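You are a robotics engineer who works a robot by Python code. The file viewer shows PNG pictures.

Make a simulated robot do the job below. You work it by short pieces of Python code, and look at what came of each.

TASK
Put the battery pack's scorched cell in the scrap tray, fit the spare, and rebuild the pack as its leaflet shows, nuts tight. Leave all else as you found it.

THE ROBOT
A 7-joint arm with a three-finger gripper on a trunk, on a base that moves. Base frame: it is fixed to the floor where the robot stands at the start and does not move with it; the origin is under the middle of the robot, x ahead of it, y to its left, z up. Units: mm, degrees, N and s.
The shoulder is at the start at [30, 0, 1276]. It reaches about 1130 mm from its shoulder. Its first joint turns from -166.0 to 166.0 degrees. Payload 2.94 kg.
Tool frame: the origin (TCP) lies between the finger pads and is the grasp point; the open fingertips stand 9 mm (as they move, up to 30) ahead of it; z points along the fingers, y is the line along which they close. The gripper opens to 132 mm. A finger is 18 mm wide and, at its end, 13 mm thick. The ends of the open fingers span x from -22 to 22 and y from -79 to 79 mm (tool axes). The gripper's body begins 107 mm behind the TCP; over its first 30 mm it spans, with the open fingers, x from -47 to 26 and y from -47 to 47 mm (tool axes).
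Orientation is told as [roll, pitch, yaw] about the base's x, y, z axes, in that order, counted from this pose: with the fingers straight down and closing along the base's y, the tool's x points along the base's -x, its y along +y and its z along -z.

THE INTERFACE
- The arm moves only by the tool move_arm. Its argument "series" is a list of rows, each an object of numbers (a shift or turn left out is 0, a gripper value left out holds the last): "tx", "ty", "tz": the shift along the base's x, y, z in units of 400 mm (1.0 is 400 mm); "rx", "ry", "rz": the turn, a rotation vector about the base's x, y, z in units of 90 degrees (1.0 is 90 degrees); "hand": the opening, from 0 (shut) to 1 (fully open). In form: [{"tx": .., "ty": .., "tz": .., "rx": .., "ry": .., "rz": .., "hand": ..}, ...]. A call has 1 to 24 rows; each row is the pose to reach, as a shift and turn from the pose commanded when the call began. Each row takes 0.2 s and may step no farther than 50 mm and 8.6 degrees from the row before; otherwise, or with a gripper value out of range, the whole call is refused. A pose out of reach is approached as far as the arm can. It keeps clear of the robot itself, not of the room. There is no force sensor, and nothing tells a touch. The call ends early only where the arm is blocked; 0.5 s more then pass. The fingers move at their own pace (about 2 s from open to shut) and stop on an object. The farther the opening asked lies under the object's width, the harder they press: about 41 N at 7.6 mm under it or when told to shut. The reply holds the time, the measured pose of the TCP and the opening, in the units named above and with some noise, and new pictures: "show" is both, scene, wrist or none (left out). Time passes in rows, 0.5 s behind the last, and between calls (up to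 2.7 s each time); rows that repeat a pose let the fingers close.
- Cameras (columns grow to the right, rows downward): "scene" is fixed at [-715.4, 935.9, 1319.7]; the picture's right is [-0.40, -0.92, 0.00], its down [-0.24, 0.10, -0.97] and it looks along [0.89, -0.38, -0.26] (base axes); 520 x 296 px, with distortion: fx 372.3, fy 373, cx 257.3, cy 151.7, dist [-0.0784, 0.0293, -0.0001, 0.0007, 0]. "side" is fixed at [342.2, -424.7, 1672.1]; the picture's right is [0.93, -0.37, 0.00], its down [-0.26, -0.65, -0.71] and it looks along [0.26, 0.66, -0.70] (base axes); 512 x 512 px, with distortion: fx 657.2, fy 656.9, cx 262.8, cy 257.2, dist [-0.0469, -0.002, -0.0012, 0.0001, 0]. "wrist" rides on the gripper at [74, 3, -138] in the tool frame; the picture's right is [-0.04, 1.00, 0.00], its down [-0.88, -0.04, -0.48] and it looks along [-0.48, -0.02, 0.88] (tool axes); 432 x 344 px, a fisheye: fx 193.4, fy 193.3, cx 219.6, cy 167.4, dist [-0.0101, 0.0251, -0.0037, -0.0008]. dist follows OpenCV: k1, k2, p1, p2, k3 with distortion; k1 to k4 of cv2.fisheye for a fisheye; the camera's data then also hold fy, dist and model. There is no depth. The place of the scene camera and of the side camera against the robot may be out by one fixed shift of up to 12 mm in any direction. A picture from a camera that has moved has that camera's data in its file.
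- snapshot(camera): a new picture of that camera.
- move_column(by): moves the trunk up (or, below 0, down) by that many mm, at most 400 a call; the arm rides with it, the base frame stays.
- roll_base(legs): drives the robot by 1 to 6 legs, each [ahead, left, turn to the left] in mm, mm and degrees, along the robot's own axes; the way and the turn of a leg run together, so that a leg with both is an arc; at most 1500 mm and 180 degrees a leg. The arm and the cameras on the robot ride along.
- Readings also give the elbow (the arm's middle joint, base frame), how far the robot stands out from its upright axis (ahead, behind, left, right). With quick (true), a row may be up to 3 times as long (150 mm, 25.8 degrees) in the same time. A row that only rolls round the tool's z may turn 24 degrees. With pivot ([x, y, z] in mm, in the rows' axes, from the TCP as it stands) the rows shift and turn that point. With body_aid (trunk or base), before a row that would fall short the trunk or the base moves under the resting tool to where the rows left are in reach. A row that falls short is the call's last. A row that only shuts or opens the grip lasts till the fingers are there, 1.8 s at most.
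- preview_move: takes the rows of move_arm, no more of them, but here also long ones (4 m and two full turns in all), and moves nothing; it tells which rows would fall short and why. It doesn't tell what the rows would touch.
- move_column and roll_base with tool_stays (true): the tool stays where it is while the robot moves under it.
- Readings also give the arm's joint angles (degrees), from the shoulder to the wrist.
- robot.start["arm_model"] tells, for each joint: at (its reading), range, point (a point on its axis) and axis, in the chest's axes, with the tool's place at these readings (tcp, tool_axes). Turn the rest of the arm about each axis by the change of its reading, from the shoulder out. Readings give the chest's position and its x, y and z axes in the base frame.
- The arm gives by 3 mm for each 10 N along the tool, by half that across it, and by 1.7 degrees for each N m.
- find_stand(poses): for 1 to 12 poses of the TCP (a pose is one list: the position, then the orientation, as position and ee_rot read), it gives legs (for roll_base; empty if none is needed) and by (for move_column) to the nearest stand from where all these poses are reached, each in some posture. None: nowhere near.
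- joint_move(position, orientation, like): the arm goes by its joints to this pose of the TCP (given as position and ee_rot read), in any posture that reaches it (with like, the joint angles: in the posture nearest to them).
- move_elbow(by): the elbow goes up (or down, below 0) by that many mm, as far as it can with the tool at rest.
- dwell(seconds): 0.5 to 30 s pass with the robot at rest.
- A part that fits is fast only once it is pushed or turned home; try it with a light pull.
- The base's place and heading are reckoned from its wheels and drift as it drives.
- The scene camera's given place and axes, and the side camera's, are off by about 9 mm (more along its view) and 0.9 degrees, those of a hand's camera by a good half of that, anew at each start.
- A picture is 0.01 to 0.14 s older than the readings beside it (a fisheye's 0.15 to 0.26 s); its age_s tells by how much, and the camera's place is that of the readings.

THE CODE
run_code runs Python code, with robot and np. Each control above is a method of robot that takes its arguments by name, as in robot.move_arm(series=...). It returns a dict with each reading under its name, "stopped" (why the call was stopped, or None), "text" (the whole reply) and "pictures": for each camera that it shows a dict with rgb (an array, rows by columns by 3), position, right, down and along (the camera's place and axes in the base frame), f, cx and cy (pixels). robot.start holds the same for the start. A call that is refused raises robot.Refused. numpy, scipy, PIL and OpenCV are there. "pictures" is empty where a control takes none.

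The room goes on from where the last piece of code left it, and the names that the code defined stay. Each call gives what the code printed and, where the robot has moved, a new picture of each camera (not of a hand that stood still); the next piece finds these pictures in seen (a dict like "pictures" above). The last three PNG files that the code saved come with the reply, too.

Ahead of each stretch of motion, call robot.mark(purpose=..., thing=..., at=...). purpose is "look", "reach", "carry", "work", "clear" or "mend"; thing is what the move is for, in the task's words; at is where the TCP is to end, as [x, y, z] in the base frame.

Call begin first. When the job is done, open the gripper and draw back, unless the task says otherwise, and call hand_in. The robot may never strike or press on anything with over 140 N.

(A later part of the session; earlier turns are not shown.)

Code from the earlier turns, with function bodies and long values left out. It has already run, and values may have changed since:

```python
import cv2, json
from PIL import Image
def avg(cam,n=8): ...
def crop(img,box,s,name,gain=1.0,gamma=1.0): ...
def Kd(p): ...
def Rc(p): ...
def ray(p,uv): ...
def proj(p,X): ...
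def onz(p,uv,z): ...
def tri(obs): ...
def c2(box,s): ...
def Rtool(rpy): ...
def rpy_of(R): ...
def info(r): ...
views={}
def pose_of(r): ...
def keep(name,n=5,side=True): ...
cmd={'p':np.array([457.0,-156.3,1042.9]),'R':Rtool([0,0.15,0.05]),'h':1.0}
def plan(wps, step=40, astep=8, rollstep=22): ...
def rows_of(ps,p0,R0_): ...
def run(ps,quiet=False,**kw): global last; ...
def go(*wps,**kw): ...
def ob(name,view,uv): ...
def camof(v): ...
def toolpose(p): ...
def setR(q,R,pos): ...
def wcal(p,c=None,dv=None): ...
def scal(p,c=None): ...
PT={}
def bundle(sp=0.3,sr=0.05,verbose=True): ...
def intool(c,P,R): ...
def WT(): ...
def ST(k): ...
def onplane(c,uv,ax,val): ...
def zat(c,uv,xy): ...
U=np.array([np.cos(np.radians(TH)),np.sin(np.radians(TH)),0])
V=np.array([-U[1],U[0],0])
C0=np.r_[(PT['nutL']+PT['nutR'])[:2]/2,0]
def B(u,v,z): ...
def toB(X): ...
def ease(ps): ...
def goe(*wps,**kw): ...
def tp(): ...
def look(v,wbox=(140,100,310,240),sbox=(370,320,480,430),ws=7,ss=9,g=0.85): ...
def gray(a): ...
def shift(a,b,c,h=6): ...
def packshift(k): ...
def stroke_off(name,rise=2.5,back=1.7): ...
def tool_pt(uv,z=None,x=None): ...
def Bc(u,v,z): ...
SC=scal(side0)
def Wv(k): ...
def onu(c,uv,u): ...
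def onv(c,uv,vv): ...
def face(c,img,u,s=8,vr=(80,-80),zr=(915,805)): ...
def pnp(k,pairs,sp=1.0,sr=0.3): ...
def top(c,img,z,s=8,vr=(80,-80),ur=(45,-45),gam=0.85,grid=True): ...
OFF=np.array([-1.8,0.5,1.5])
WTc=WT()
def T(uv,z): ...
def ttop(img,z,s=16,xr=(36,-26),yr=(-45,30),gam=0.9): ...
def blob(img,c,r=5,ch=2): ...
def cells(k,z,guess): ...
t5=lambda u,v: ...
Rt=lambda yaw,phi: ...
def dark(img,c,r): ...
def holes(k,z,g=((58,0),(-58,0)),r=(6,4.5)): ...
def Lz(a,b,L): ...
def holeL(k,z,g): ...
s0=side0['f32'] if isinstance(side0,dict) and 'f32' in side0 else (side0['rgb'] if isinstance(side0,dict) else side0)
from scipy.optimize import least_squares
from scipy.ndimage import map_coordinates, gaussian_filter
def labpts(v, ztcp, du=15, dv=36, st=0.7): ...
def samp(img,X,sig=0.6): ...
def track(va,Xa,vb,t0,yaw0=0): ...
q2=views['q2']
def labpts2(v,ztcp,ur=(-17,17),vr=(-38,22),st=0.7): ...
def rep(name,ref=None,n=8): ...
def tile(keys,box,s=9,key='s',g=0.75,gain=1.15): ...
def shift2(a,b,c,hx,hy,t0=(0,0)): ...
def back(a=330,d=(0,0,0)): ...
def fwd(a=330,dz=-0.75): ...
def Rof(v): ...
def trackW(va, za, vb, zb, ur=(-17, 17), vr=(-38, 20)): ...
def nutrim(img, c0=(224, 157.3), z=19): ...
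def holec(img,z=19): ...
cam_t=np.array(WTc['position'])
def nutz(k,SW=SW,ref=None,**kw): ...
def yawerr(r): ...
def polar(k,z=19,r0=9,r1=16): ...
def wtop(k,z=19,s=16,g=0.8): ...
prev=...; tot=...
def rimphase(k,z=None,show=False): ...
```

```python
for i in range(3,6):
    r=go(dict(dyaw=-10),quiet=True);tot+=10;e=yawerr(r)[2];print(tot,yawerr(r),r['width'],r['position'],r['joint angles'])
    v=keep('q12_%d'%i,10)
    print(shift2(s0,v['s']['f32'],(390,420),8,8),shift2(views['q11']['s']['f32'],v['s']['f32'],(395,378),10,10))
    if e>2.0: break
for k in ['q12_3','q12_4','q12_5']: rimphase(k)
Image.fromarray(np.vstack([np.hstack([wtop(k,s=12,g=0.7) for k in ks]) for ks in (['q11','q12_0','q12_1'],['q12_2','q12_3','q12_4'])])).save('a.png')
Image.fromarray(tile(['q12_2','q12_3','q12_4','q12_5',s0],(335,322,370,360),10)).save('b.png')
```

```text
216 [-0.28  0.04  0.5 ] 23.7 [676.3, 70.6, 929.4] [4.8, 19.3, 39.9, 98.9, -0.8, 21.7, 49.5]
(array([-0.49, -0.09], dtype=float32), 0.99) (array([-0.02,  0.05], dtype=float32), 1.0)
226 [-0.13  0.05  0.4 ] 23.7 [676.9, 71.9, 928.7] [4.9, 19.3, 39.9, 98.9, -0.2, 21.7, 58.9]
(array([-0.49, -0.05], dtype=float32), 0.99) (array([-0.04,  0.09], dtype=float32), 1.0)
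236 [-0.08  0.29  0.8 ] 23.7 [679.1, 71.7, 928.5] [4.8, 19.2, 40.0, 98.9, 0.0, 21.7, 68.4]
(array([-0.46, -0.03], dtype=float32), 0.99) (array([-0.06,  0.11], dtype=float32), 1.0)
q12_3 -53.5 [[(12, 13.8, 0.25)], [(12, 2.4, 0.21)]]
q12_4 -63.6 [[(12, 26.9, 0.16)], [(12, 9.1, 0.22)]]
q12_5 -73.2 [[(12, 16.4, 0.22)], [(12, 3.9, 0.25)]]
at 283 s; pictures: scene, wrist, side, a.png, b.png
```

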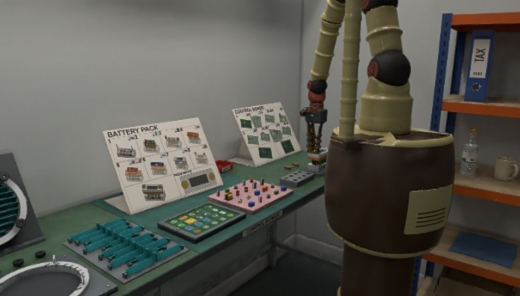

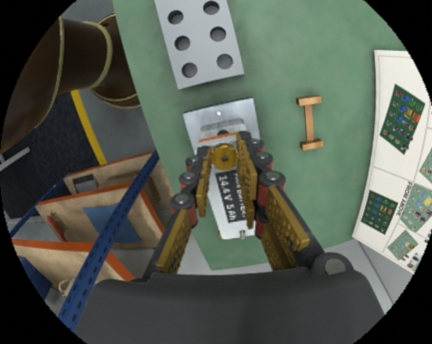

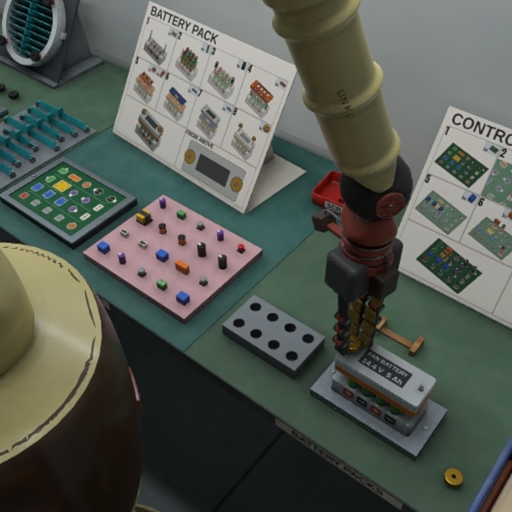

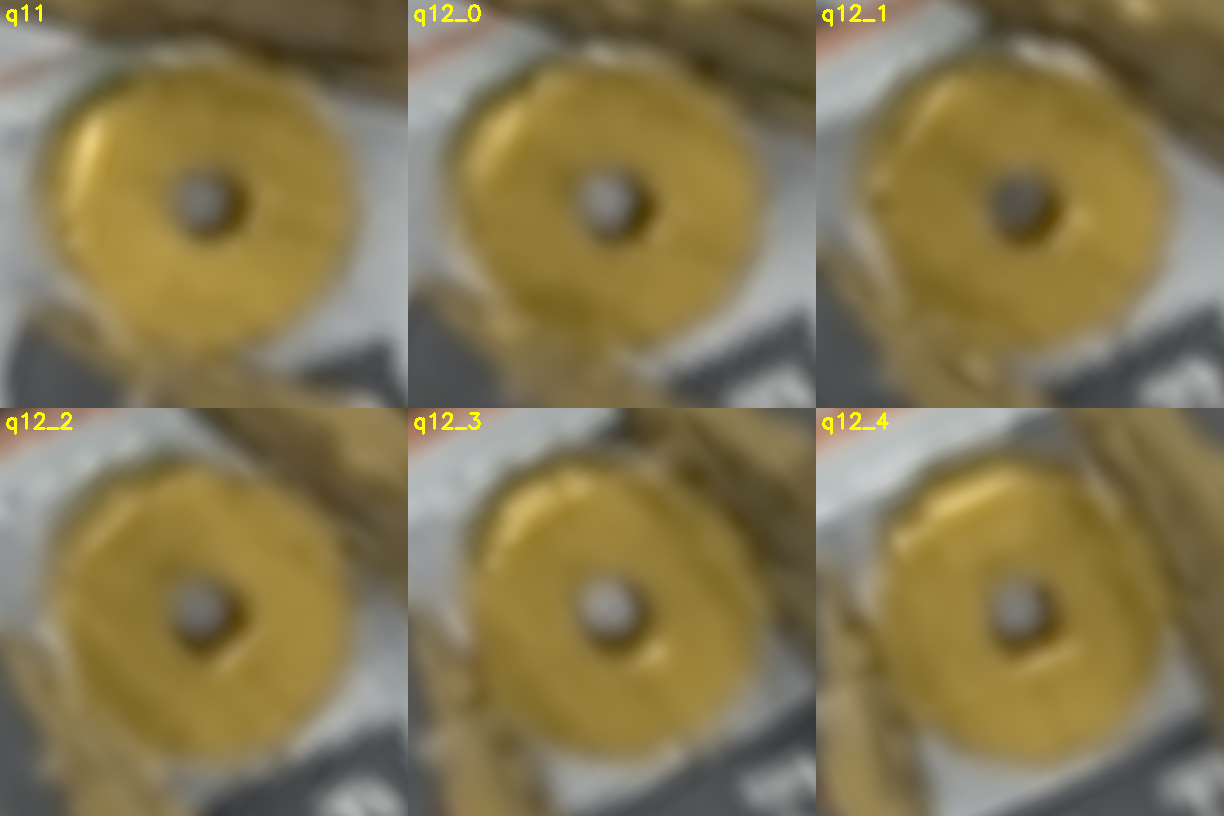

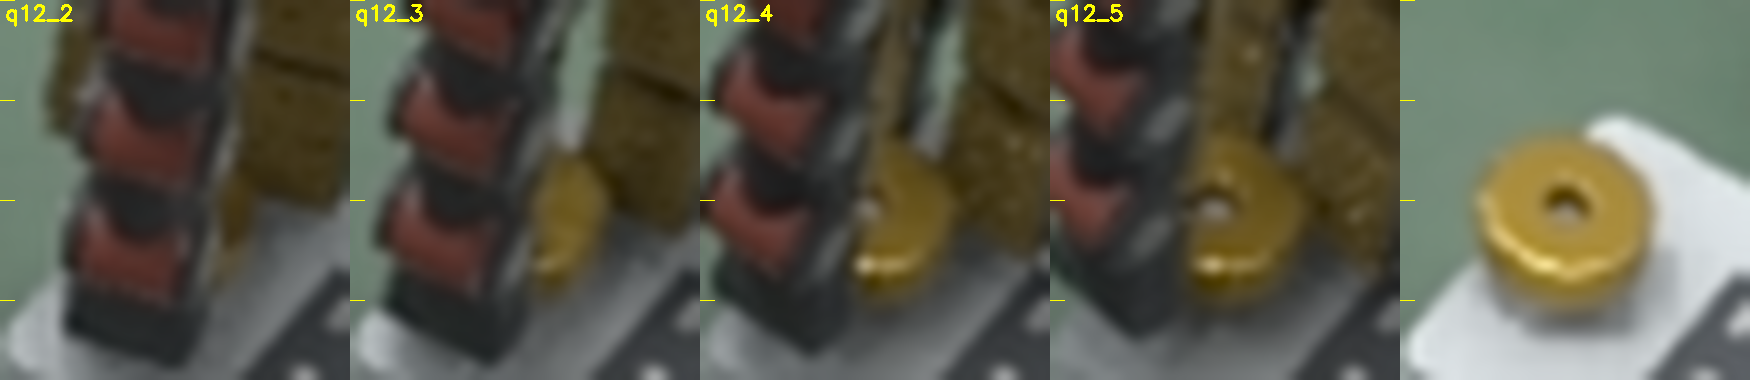

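```python
q1=views['q1'];c=dark(q1['w']['f32'],(222.5,85.5),4.5);t=np.r_[T(c,20.3),20.3];print(c,t)
N2=q1['cmdP']+q1['cmdR']@np.r_[t[:2],0];print(toB(N2+OFF))
nb=toB(N2+OFF)
robot.mark(purpose="clear",thing="first nut",at=list(B(0.5,56.9,955)))
go(dict(w=38),dict(n=1),dict(d=[0,0,27],step=27),quiet=True)
robot.mark(purpose="reach",thing="second nut",at=list(B(nb[0],nb[1],836)))
ps=plan([dict(p=Bc(-30,-105,955),yaw=-10,astep=17),dict(p=Bc(nb[0]+1,nb[1]+4,908),yaw=15,astep=14),dict(p=Bc(nb[0],nb[1],862),step=25)])
run(ease(ps)+[ps[-1]],quick=True)
v=keep('w0',6)
c=dark(v['w']['f32'],np.ravel(proj(WTc,np.array([[0,0,46.]]))),4.5);print(T(c,46))
Image.fromarray(ttop(v['w']['f32'],862-816.0,14,(30,-30),(-35,35))).save('a.png')
Image.fromarray(tile(['w0',s0],(325,315,385,375),12)).save('b.png')
print(shift2(s0,v['s']['f32'],(351,343),9,9),shift2(s0,v['s']['f32'],(385,368),10,10))
```

```text
[222.18  85.4 ] [64.26  1.25 20.3 ]
[ -41.25 -148.53  836.  ]
t 288.2 pos [ 744.4 -127.9  861.2] err [-2.6   1.34  0.7 ] rot [0.1, -0.1, 15.0] rerr [ 0.12 -0.07  0.  ] w 38.4 J [23.8, 38.2, 35.1, 78.8, 0.6, 27.7, -39.3]
[ 0.19 -0.28]
(array([-0.09, -0.33], dtype=float32), 0.98) (array([-0.32, -0.47], dtype=float32), 0.98)
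at 288 s; pictures: scene, wrist, side, a.png, b.png
```

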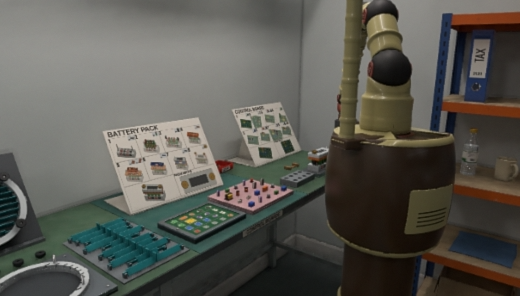

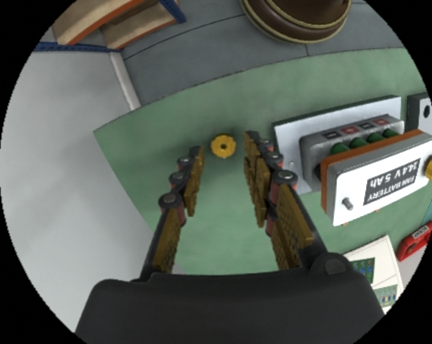

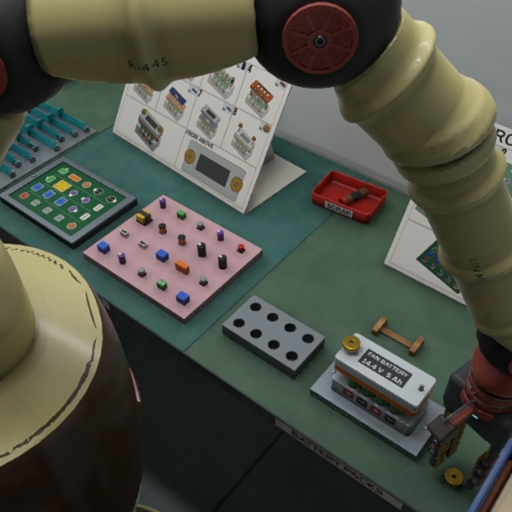

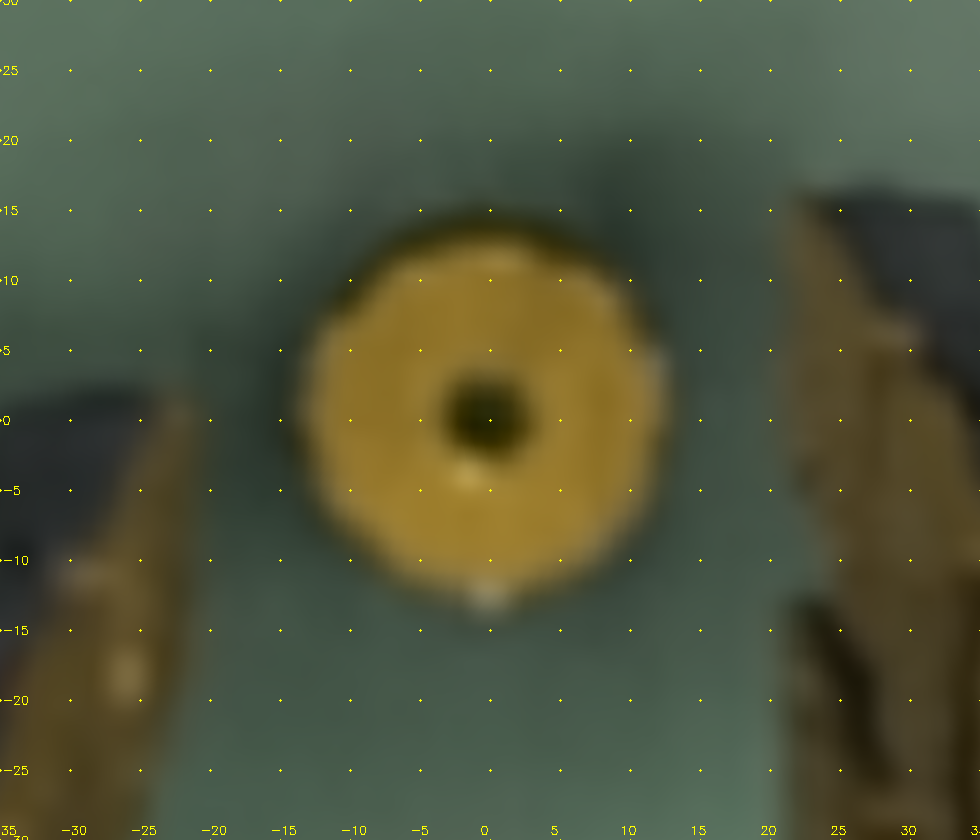

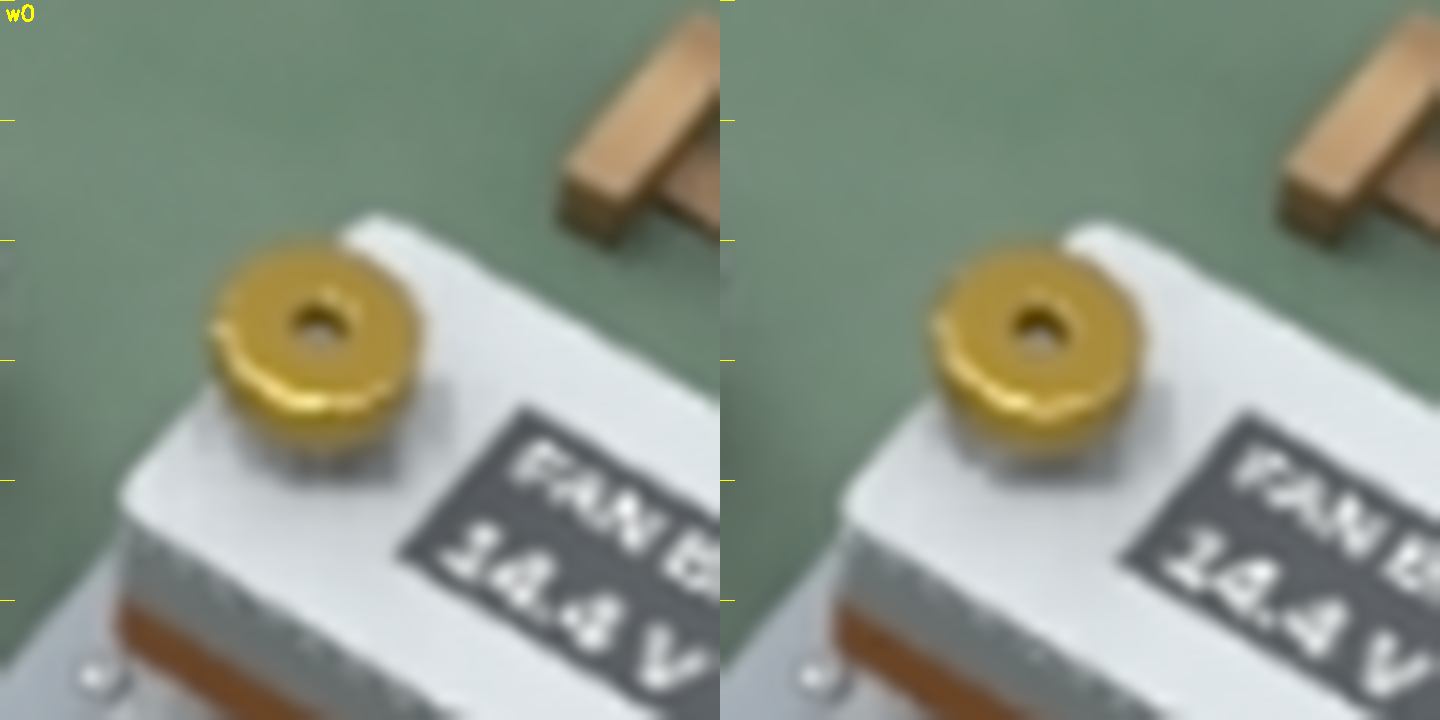

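```python
goe(dict(p=Bc(nb[0],nb[1]-0.2,836.0),step=16),quiet=True)
r=go(dict(w=15),dict(n=1))
v=keep('w1',6)
c=dark(v['w']['f32'],(224.3,156.7),4.5);t=T(c,20.5);print(c,t)
assert 23<r['width']<25.5 and np.linalg.norm(t)<1.5
robot.mark(purpose="carry",thing="second nut",at=list(B(0.2,-58.8,932)))
ps=plan([dict(p=Bc(nb[0],nb[1],860),step=25),dict(p=Bc(-35,-135,930),yaw=28,astep=8),dict(p=Bc(-18,-100,980),yaw=75,astep=16),dict(p=Bc(-1,-62,990),yaw=136,astep=17),dict(p=Bc(-0.2,-58.6,982),yaw=150,astep=10)])
run(ease(ps)+[ps[-1]],quick=True)
v=keep('w2',10)
z=982.2-905.7
Image.fromarray(np.hstack([ttop(v['w']['f32'],z,30,(10,-6),(-8,8),2.0),ttop(v['w']['f32'],z+10.4,30,(8,-8),(-8,8),2.0)])).save('a.png')
crop(v['w']['f32'],(130,90,290,250),6,'c.png',1.0,1.1)
crop(v['s']['f32'],(360,310,490,440),8,'b.png',1.15,0.75)
c=dark(v['w']['f32'],(224,156.7),4.5);print(c,T(c,20.5))
```

```text
t 290.7 pos [ 744.7 -127.5  835.3] err [-2.4   1.91  0.8 ] rot [0.2, 0.0, 15.0] rerr [ 0.19  0.05 -0.  ] w 24.0 J [23.8, 40.9, 35.5, 77.1, 0.7, 26.3, -39.3]
[223.82 155.56] [1.33 0.01]
t 293.8 pos [736.  -28.7 982.4] err [-1.42  2.14  1.9 ] rot [0.1, -0.3, 150.0] rerr [0.06 0.31 0.  ] w 24.0 J [14.8, 21.8, 34.5, 90.2, 0.1, 33.5, -164.7]
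[223.79 155.57] [ 1.32 -0.02]
at 294 s; pictures: scene, wrist, side, a.png, c.png, b.png
```

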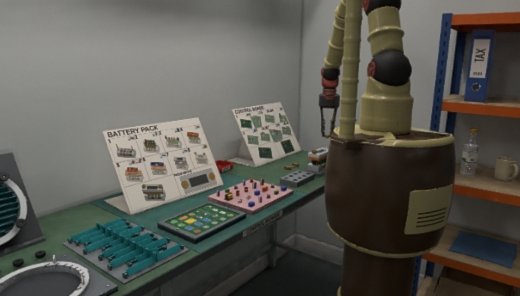

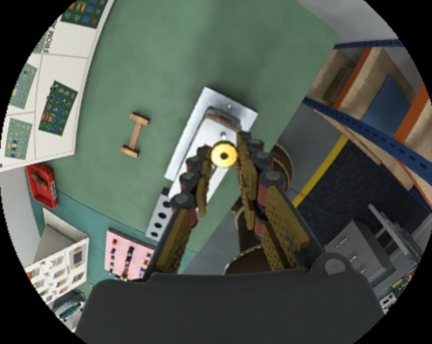

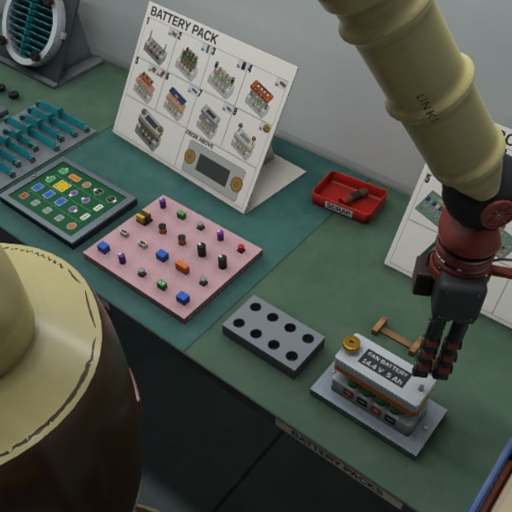

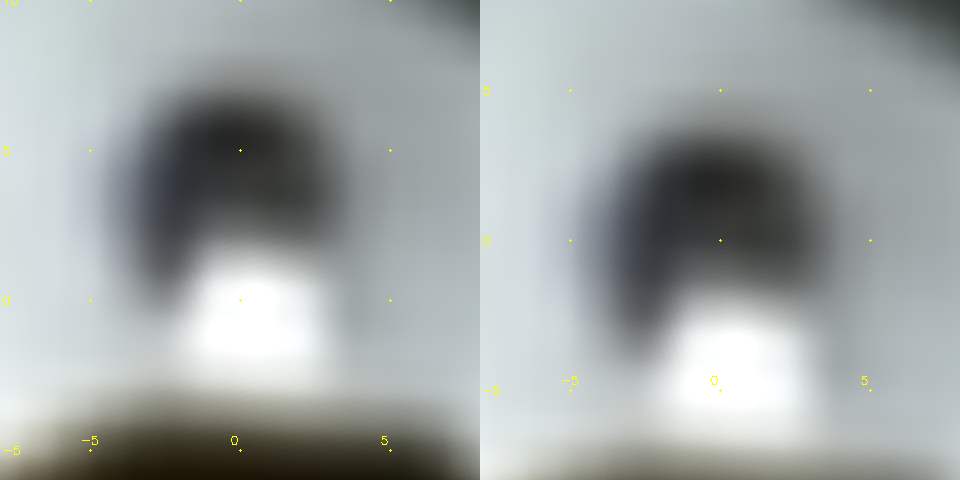

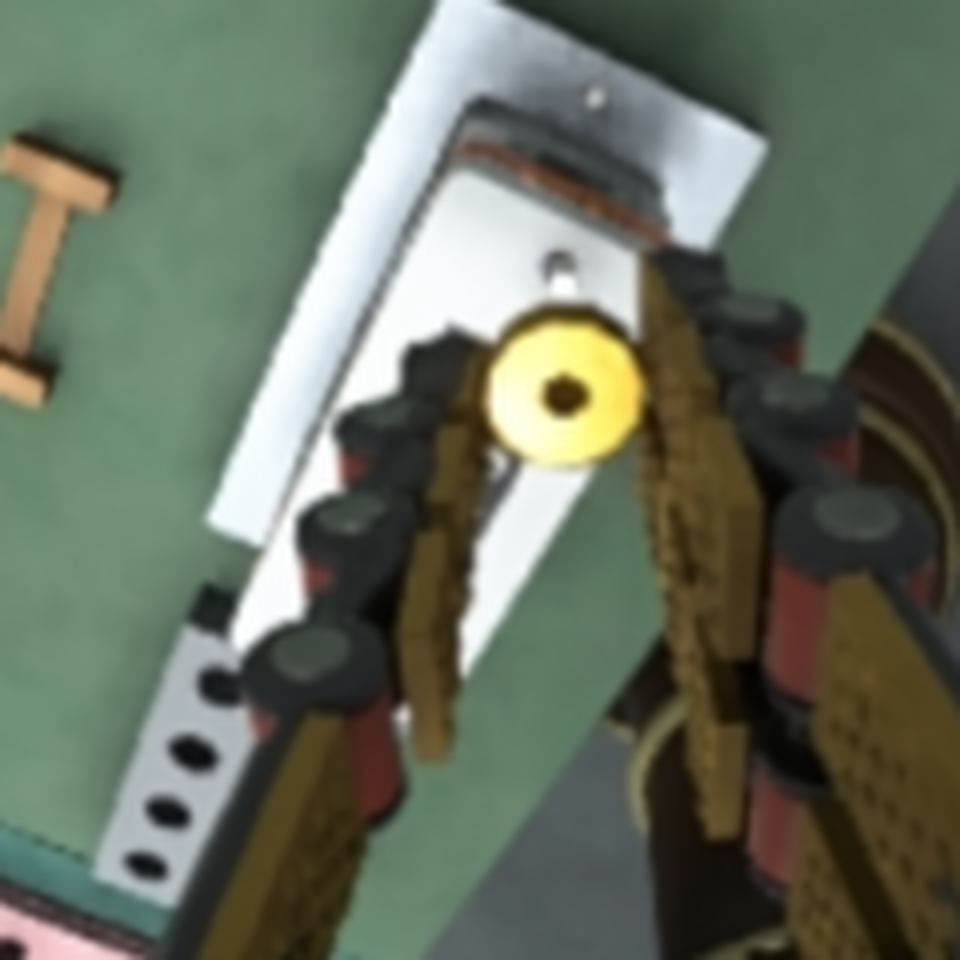

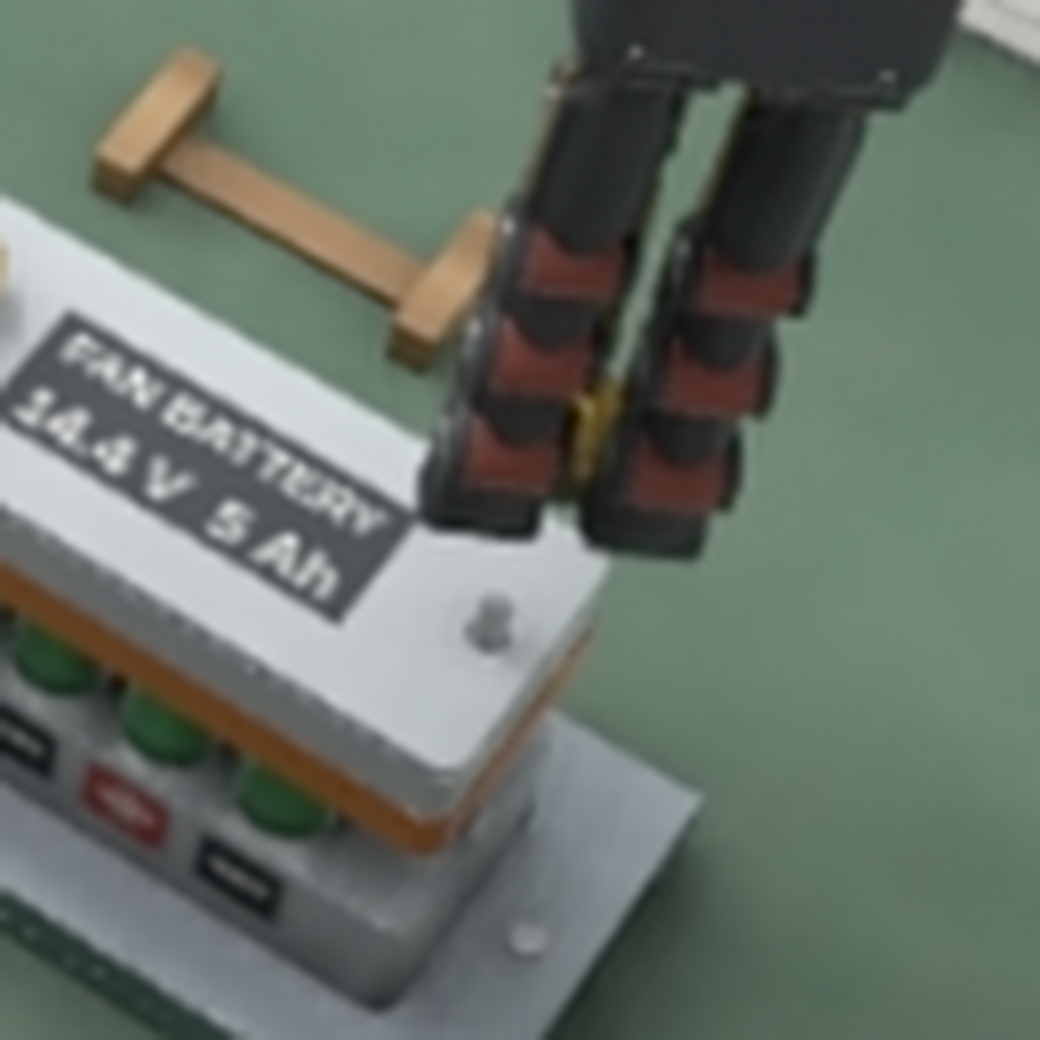

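```python
w2=views['w2'];Pw2=np.r_[(w2['cmdP']+OFF)[:2],982.2];SW2=Pw2+Rof(w2)@np.array([-0.3,0.5,76.5]);print('stud',SW2,toB(SW2))
NT=np.array([1.3,0,35.])
def track2(vb,zb,va=w2,Pa=Pw2):
    Ra=Rof(va);Rb=Rof(vb)
    uu,vv=np.meshgrid(np.arange(2,32.5,0.5),np.arange(-73.5,-45,0.5));uu=uu.ravel();vv=vv.ravel()
    m=((uu>24)|(vv<-66));uu=uu[m];vv=vv[m]
    X=C0+uu[:,None]*U+vv[:,None]*V;X[:,2]=895.3
    x=np.r_[(vb['cmdP']+OFF)[:2]]
    Xt=(X-np.r_[x,zb])@Rb;q=proj(WTc,Xt);ok=(np.linalg.norm(q-[224,154],axis=1)>19)&~((q[:,0]>232)&(q[:,1]>128))&~((q[:,0]<213)&(q[:,1]>141));X=X[ok]
    for sig in(1.5,0.6):
        g=gaussian_filter(vb['w']['f32'].mean(2),sig);Ia=samp(va['w']['f32'],(X-Pa)@Ra,sig*0.8);Ia=(Ia-Ia.mean())/Ia.std()
        def f(x):
            q=proj(WTc,(X-np.r_[x,zb])@Rb);I=map_coordinates(g,[q[:,1],q[:,0]],order=1,mode='nearest');return (I-I.mean())/I.std()-Ia
        x0=x.copy();r=least_squares(lambda d:f(x0+d),np.zeros(2),loss='soft_l1',f_scale=0.3,jac='3-point');x=x0+r.x
    return np.r_[x,zb],Rb,np.sqrt(np.mean(r.fun**2)),ok.sum()
ps=plan([dict(d=[-1.8,0.6,-37],step=20)]);run(ease(ps)+[ps[-1]])
v=keep('w3',10)
P,R,e,n=track2(v,945.2);print(P,e,n,'nut-stud',P+R@NT-SW2)
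vr=views['r6'];P6,R6,e,n=track2(vr,936.5);print('r6',P6,e,n,P6+R6@np.array([-0.1,0.5,35])-SW2)
Image.fromarray(np.hstack([top(dict(WTc,position=p+r@cam_t,right=r@np.array(WTc['right']),down=r@np.array(WTc['down']),along=r@np.array(WTc['along'])),views[k]['w']['f32'],895.3,9,(-30,-85),(45,-35),1.2) for k,p,r in [('w2',Pw2,Rof(w2)),('w3',P,R),('r6',P6,R6)]])).save('a.png')
Image.fromarray(tile(['w3','r6'],(400,335,455,410),10)).save('b.png')
```

```text
stud [734.69 -30.54 905.7 ] [ -1.1  -58.31 905.7 ]
t 294.9 pos [733.8 -29.3 946.2] err [-1.82  0.94  2.7 ] rot [0.1, -0.3, 149.9] rerr [ 0.06  0.31 -0.1 ] w 24.0 J [14.9, 24.8, 36.0, 89.1, 0.1, 30.1, -164.7]
[732.69 -29.64 945.2 ] 0.45901927 1522 nut-stud [-1.07  0.28  4.49]
r6 [734.61 -28.43 936.5 ] 0.6356444 1309 [-0.61  1.63 -4.2 ]
at 295 s; pictures: scene, wrist, side, a.png, b.png
```

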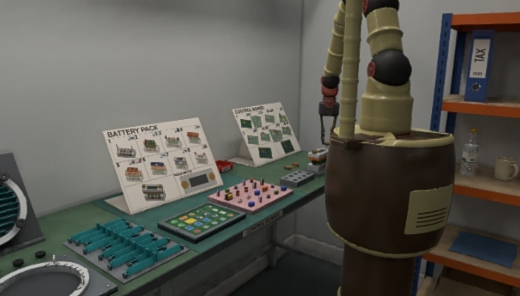

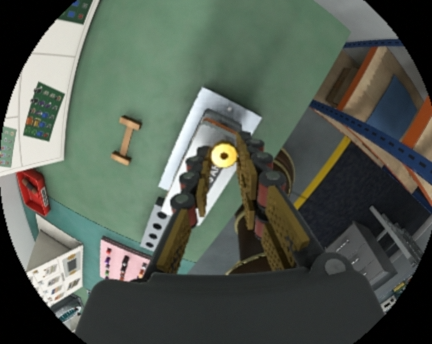

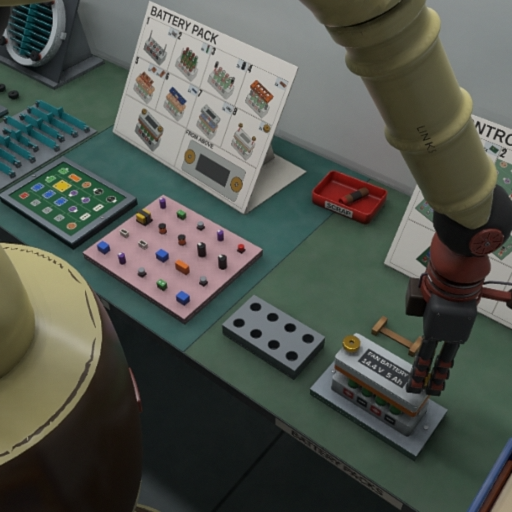

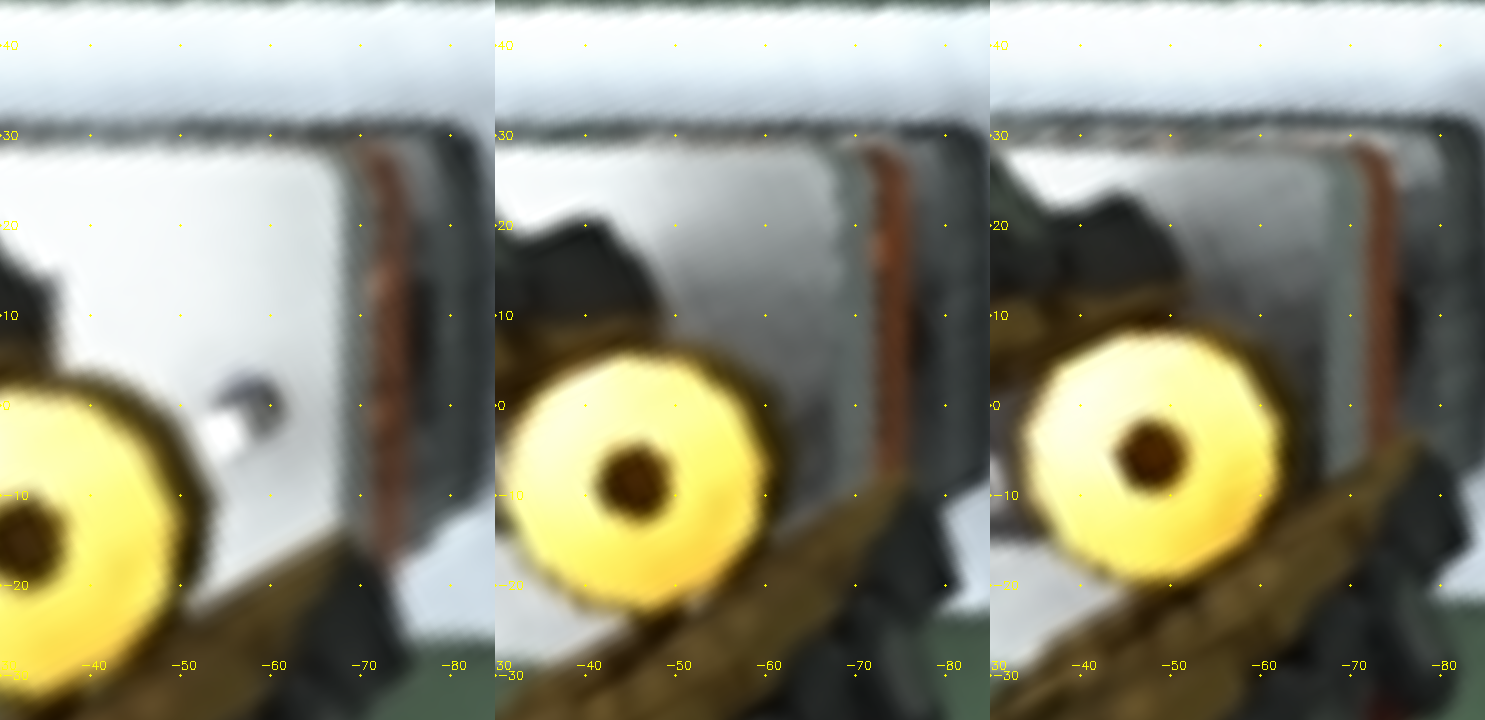

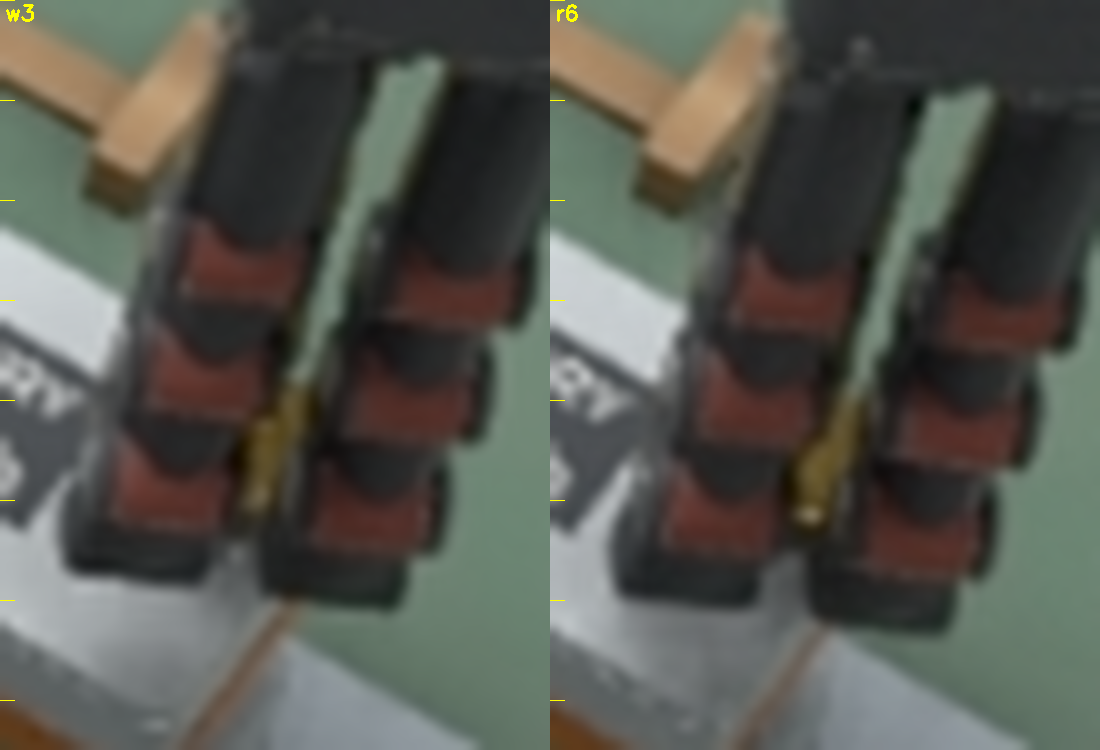

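```python
def side_track(va,Pa,vb,zb,x0):
    Ra=Rof(va);Rb=Rof(vb)
    xx,zz=np.meshgrid(np.arange(-18,18.1,0.7),np.arange(-25,24,0.7));Xt=np.stack([xx.ravel(),np.full(xx.size,27.),zz.ravel()],1)
    def S(v,P,R,sig):
        q=proj(SC,P+Xt@R.T);g=gaussian_filter(v['s']['f32'][...,0]-0.7*v['s']['f32'][...,1],sig);I=map_coordinates(g,[q[:,1],q[:,0]],order=1);return (I-I.mean())/I.std()
    x=np.array(x0,float)
    for sig in(1.5,0.6):
        Ia=S(va,Pa,Ra,sig);x1=x.copy();r=least_squares(lambda d:S(vb,np.r_[x1+d,zb],Rb,sig)-Ia,np.zeros(2),loss='soft_l1',f_scale=0.3,jac='3-point');x=x1+r.x
    return np.r_[x,zb],round(np.sqrt(np.mean(r.fun**2)),2)
for zb in (944.7,945.2,945.7):
    P,e=side_track(w2,Pw2,views['w3'],zb,Pw2[:2]+[-2,0.5]);print(P,e,P+Rof(views['w3'])@NT-SW2)
# same method on the first nut, where the label gave the truth
Pq2=np.r_[(q2['cmdP']+OFF)[:2],982.2]
for k in ['q3','q4']:
    Pt,_,_=trackW(q2,982.2,views[k],views[k]['r']['position'][2]);print(k,Pt,side_track(q2,Pq2,views[k],Pt[2],Pt[:2]))
ps_=[robot.snapshot(camera='wrist') for i in range(4)]
print([p.get('position') for p in ps_])
def camW(P,R): return dict(WTc,position=P+R@cam_t,right=R@np.array(WTc['right']),down=R@np.array(WTc['down']),along=R@np.array(WTc['along']))
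def prof(v,P,z,ax,rng,other):
    t=np.arange(*rng,0.1);o=np.arange(*other,0.5);TT,OO=np.meshgrid(t,o)
    uu,vv=(TT,OO) if ax=='u' else (OO,TT)
    X=C0+uu[...,None]*U+vv[...,None]*V;X[...,2]=z;q=proj(camW(P,Rof(v)),X.reshape(-1,3))
    return t,np.stack([map_coordinates(v['w']['f32'][...,c],[q[:,1],q[:,0]],order=3).reshape(TT.shape).mean(0) for c in range(3)],1)
P3=np.r_[Pw2[:2]+[-1.8,0.6],945.2]
for k,P in [('w2',Pw2),('w3',P3)]:
    t,I=prof(views[k],P,879,'v',(-78,-60),(0,22));s=I[:,0]-I[:,2];s=np.clip(s-0.4*s.max(),0,None);print(k,'orange v',(t*s).sum()/s.sum())
    t,I=prof(views[k],P,895.3,'u',(25,33),(-50,-32));d=-np.gradient(I.mean(1));d=np.clip(d-0.5*d.max(),0,None);print(k,'edge u',(t*d).sum()/d.sum())
```

```text
[734.11 -29.38 944.7 ] 0.37 [0.35 0.55 3.99]
[733.84 -29.64 945.2 ] 0.37 [0.08 0.28 4.49]
[733.57 -29.9  945.7 ] 0.37 [-0.19  0.02  4.99]
q3 [678.7   68.94 944.71] (array([678.97,  69.11, 944.71]), np.float32(0.29))
q4 [677.91  69.91 942.9 ] (array([678.19,  70.72, 942.9 ]), np.float32(0.29))
[None, None, None, None]
w2 orange v -69.72144695607217
w2 edge u 28.65914433468344
w3 orange v -70.70445964601396
w3 edge u 29.778155963878007
at 295 s; pictures: none, as the robot has not moved
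```

```python
def rect(v,P,R,z,ur,vr,s=3): return top(camW(P,R),v['w']['f32'],z,s,vr,ur,1.0)
Image.fromarray(np.hstack([rect(w2,Pw2,Rof(w2),809,(170,-70),(110,-130)),rect(views['w3'],P3,Rof(views['w3']),809,(170,-70),(110,-130))])).save('a.png')
print({k:np.round(toB(x),1) for k,x in PT.items()})
```

```text
{'h11': array([-21.8, 252.1, 826.1]), 'h12': array([-22. , 216.1, 826.1]), 'h13': array([-22. , 180.2, 826.2]), 'h14': array([-22.1, 144.2, 826.4]), 'h21': array([ 22.1, 252.1, 826.2]), 'h22': array([ 21.8, 215.7, 826.4]), 'h24': array([ 21.7, 144. , 826.8]), 'spare': array([ 22. , 180.2, 868.8]), 'plFL': array([-48.2,  90.3, 817. ]), 'plFR': array([-48.4, -92.7, 816.5]), 'plBR': array([ 47.8, -92.6, 816.9]), 'lbFL': array([-14.6,  35.7, 896.3]), 'lbFR': array([-14.8, -37.5, 895.1]), 'lbBR': array([ 14.5, -37.8, 895.6]), 'lbBL': array([ 14.5,  35.5, 895.4]), 'nutL': array([  0. ,  57.3, 907.7]), 'nutR': array([ -0.1, -58.3, 908.3]), 'pinkFR': array([-67.1, 331. , 818.8]), 'pinkBR': array([140.8, 331.8, 819.7]), 'scrR': array([  2.2, -80.9, 815. ]), 'rackFL': array([-41.7, 270.5, 827.6]), 'rackFR': array([-41.9, 124.7, 825.5]), 'mk4': array([-30.6, -37.2, 834.2]), 'mk3': array([-30. , -12.9, 832.6]), 'mk2': array([-30.6,  10.4, 834. ]), 'mk1': array([-30.8,  34.1, 834.5]), 'rackBR': array([ 41.8, 124.8, 825.2]), 'plBL': array([ 47.5,  90. , 817.9]), 'rsFL': array([111.1,  78.3, 814.5]), 'rsBL': array([146.8,  77.9, 815.3]), 'rsFR': array([111.3,  -1.3, 814.4]), 'rsBR': array([146.6,  -0.7, 816.8]), 'rackBL': array([ 41.2, 270.7, 826.3]), 'parkR': array([ -42.5, -148.3,  815.6]), 'parkL': array([  22.1, -149.5,  815.9])}
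at 295 s; pictures: a.png
```

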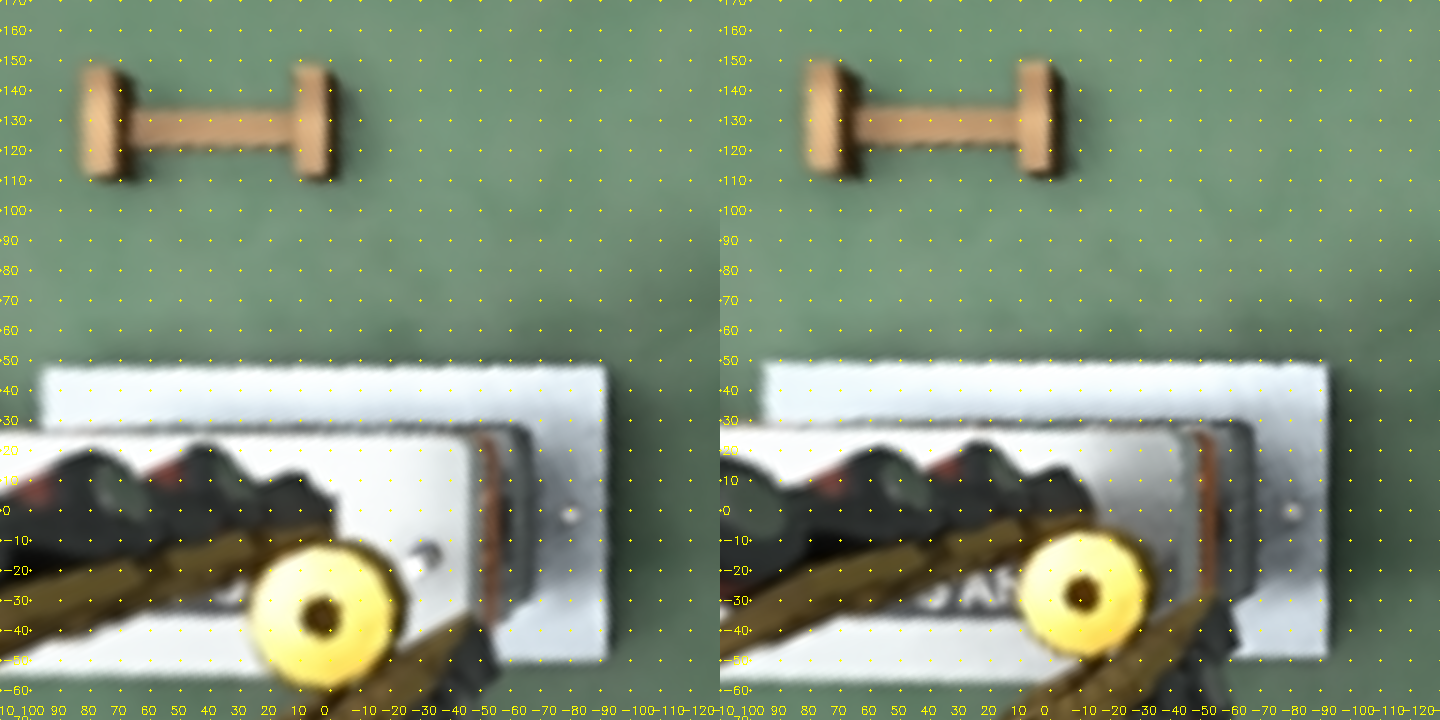

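```python
def track3(vb,zb,va=w2,Pa=Pw2):
    Ra=Rof(va);Rb=Rof(vb);L=[]
    for ur,vr,z in [((42,54),(-98,60),816.5),((-53,52),(-97,-76),816.0),((108,150),(-4,14),814.8),((108,150),(64,82),814.8)]:
        uu,vv=np.meshgrid(np.arange(*ur,1.0),np.arange(*vr,1.0));X=C0+uu.reshape(-1,1)*U+vv.reshape(-1,1)*V;X[:,2]=z;L.append(X)
    x=np.r_[(vb['cmdP']+OFF)[:2],zb]
    for sig in(1.5,0.6):
        g=gaussian_filter(vb['w']['f32'].mean(2),sig);N=lambda I:(I-I.mean())/I.std()
        Ia=[N(samp(va['w']['f32'],(X-Pa)@Ra,sig*0.85)) for X in L]
        def f(x):
            o=[]
            for X,I0 in zip(L,Ia):
                q=proj(WTc,(X-x)@Rb);o.append(N(map_coordinates(g,[q[:,1],q[:,0]],order=1,mode='nearest'))-I0)
            return np.concatenate(o)
        x0=x.copy();r=least_squares(lambda d:f(x0+d),np.zeros(3),loss='soft_l1',f_scale=0.2,jac='3-point');x=x0+r.x
    return x,Rb,round(float(np.sqrt(np.mean(r.fun**2))),2)
def rep2(k):
    v=views[k];P,R,e=track3(v,v['r']['position'][2]);Ps,es=side_track(w2,Pw2,v,P[2],P[:2])
    print(k,'wrist',P,e,'nut-stud',P+R@NT-SW2,'side',(Ps+R@NT-SW2)[:2],'nut in tool',T(dark(v['w']['f32'],(224,156),4.5),20.5))
rep2('w3')
go(dict(d=[1.0,-0.4,-2.5]),dict(n=1))
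keep('w4',10);rep2('w4')
```

```text
w3 wrist [732.54 -29.94 946.86] 0.14 nut-stud [-1.22 -0.01  6.15] side [-0.81 -0.58] nut in tool [1.31 0.01]
t 295.5 pos [735.8 -30.2 944. ] err [-0.82  0.44  3.  ] rot [0.1, -0.3, 149.9] rerr [ 0.06  0.31 -0.1 ] w 24.0 J [14.8, 25.2, 36.0, 88.8, 0.1, 30.1, -164.7]
w4 wrist [733.04 -29.94 944.77] 0.14 nut-stud [-0.72 -0.01  4.06] side [ 0.16 -0.88] nut in tool [1.31 0.01]
at 296 s; pictures: scene, wrist, side
```

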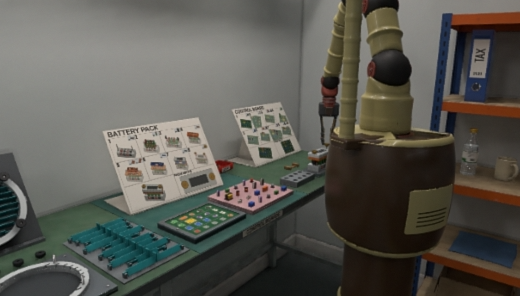

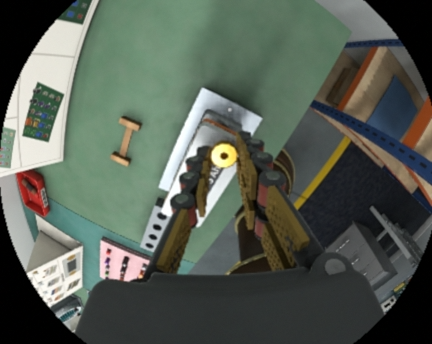

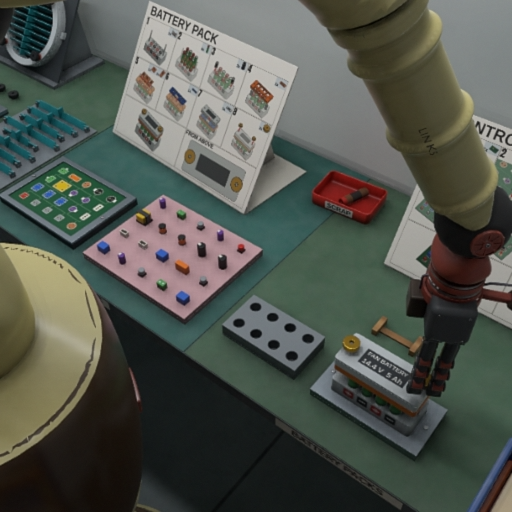

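```python
go(dict(d=[0.5,0.1,-2]),dict(d=[0,0,-5],step=2.5),dict(n=1))
keep('w5',10);rep2('w5')
print(shift2(views['w4']['s']['f32'],views['w5']['s']['f32'],(428,375),12,12),cmd['p'])
Image.fromarray(tile(['w4','w5','r6'],(195,110,255,185),9,'w',1,1)).save('b.png')
```

```text
t 296.5 pos [735.2 -30.1 936.1] err [-1.92  0.44  2.1 ] rot [0.1, -0.3, 149.9] rerr [ 0.06  0.31 -0.1 ] w 24.0 J [14.8, 25.9, 36.3, 88.4, 0.1, 29.5, -164.6]
w5 wrist [734.44 -30.06 937.98] 0.14 nut-stud [ 0.68 -0.13 -2.73] side [ 0.71 -0.81] nut in tool [1.36 0.01]
(array([-0.67,  2.88], dtype=float32), 0.96) [737.12 -30.54 934.  ]
at 296 s; pictures: scene, wrist, side, b.png
```

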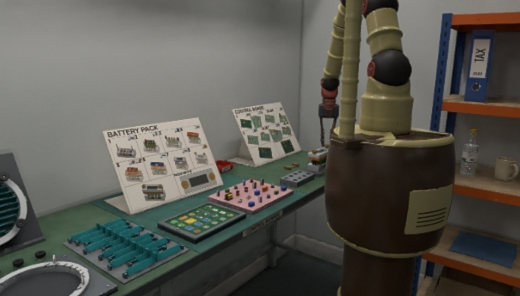

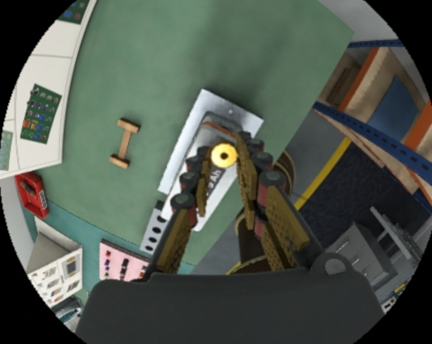

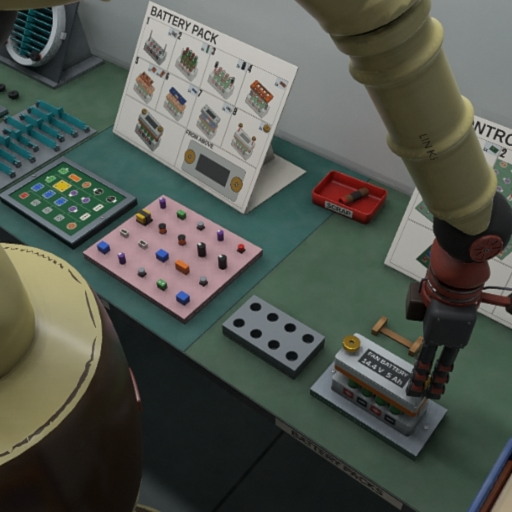

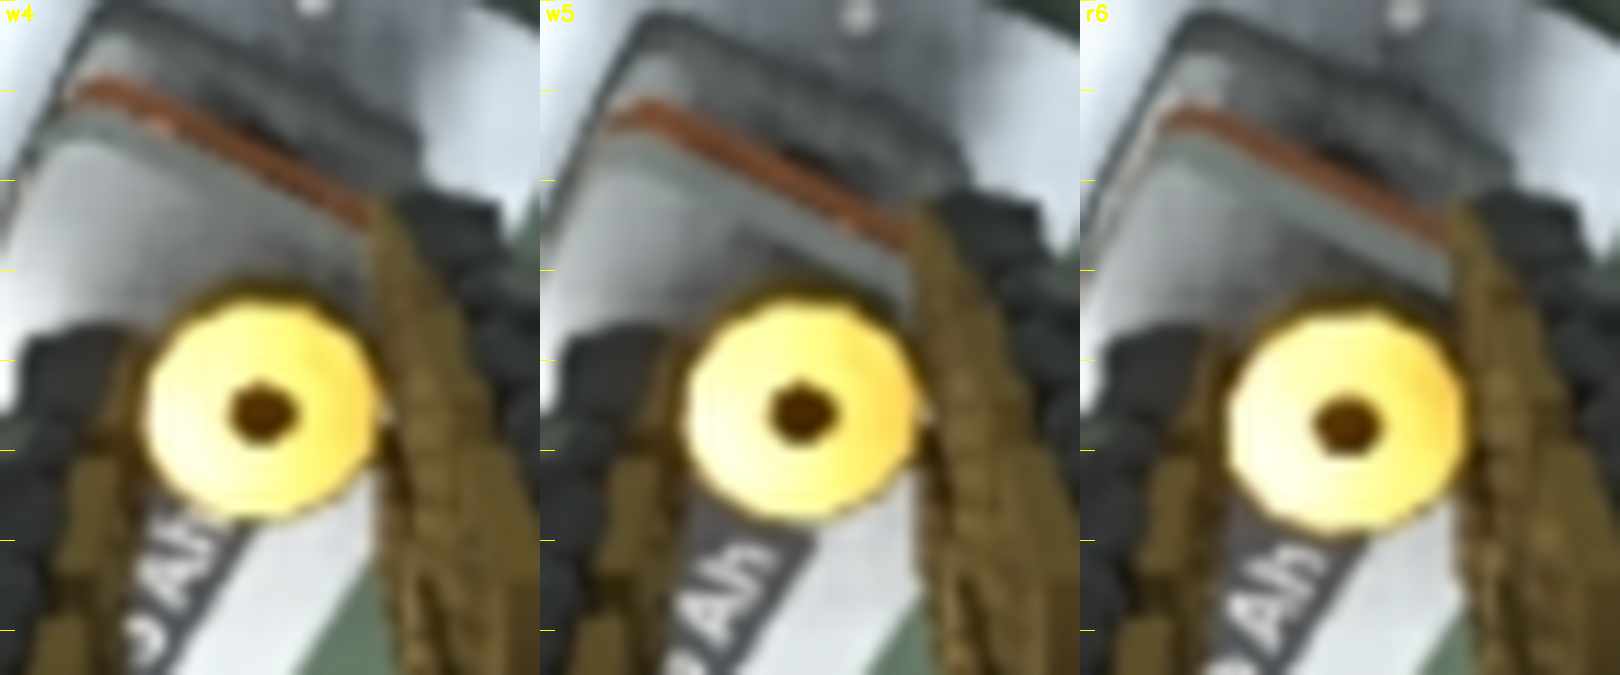

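```python
go(dict(d=[-0.4,0.1,-5.5],step=2.8),dict(n=1))
keep('w6',10);rep2('w6')
print(shift2(views['w5']['s']['f32'],views['w6']['s']['f32'],(428,378),12,12),cmd['p'])
Image.fromarray(tile(['w5','w6','q6'],(195,110,255,185),9,'w',1,1)).save('b.png')
```

```text
t 297.4 pos [734.9 -28.3 935. ] err [-1.82  2.14  6.5 ] rot [0.2, -0.3, 149.9] rerr [-0.02  0.36 -0.1 ] w 24.0 J [14.6, 27.7, 33.7, 89.8, -0.2, 29.0, -164.2]
w6 wrist [734.38 -29.82 934.62] 0.14 nut-stud [ 0.59  0.06 -6.09] side [ 1.31 -0.06] nut in tool [0.82 0.06]
(array([-0.39,  0.75], dtype=float32), 0.96) [736.72 -30.44 928.5 ]
at 297 s; pictures: scene, wrist, side, b.png
```

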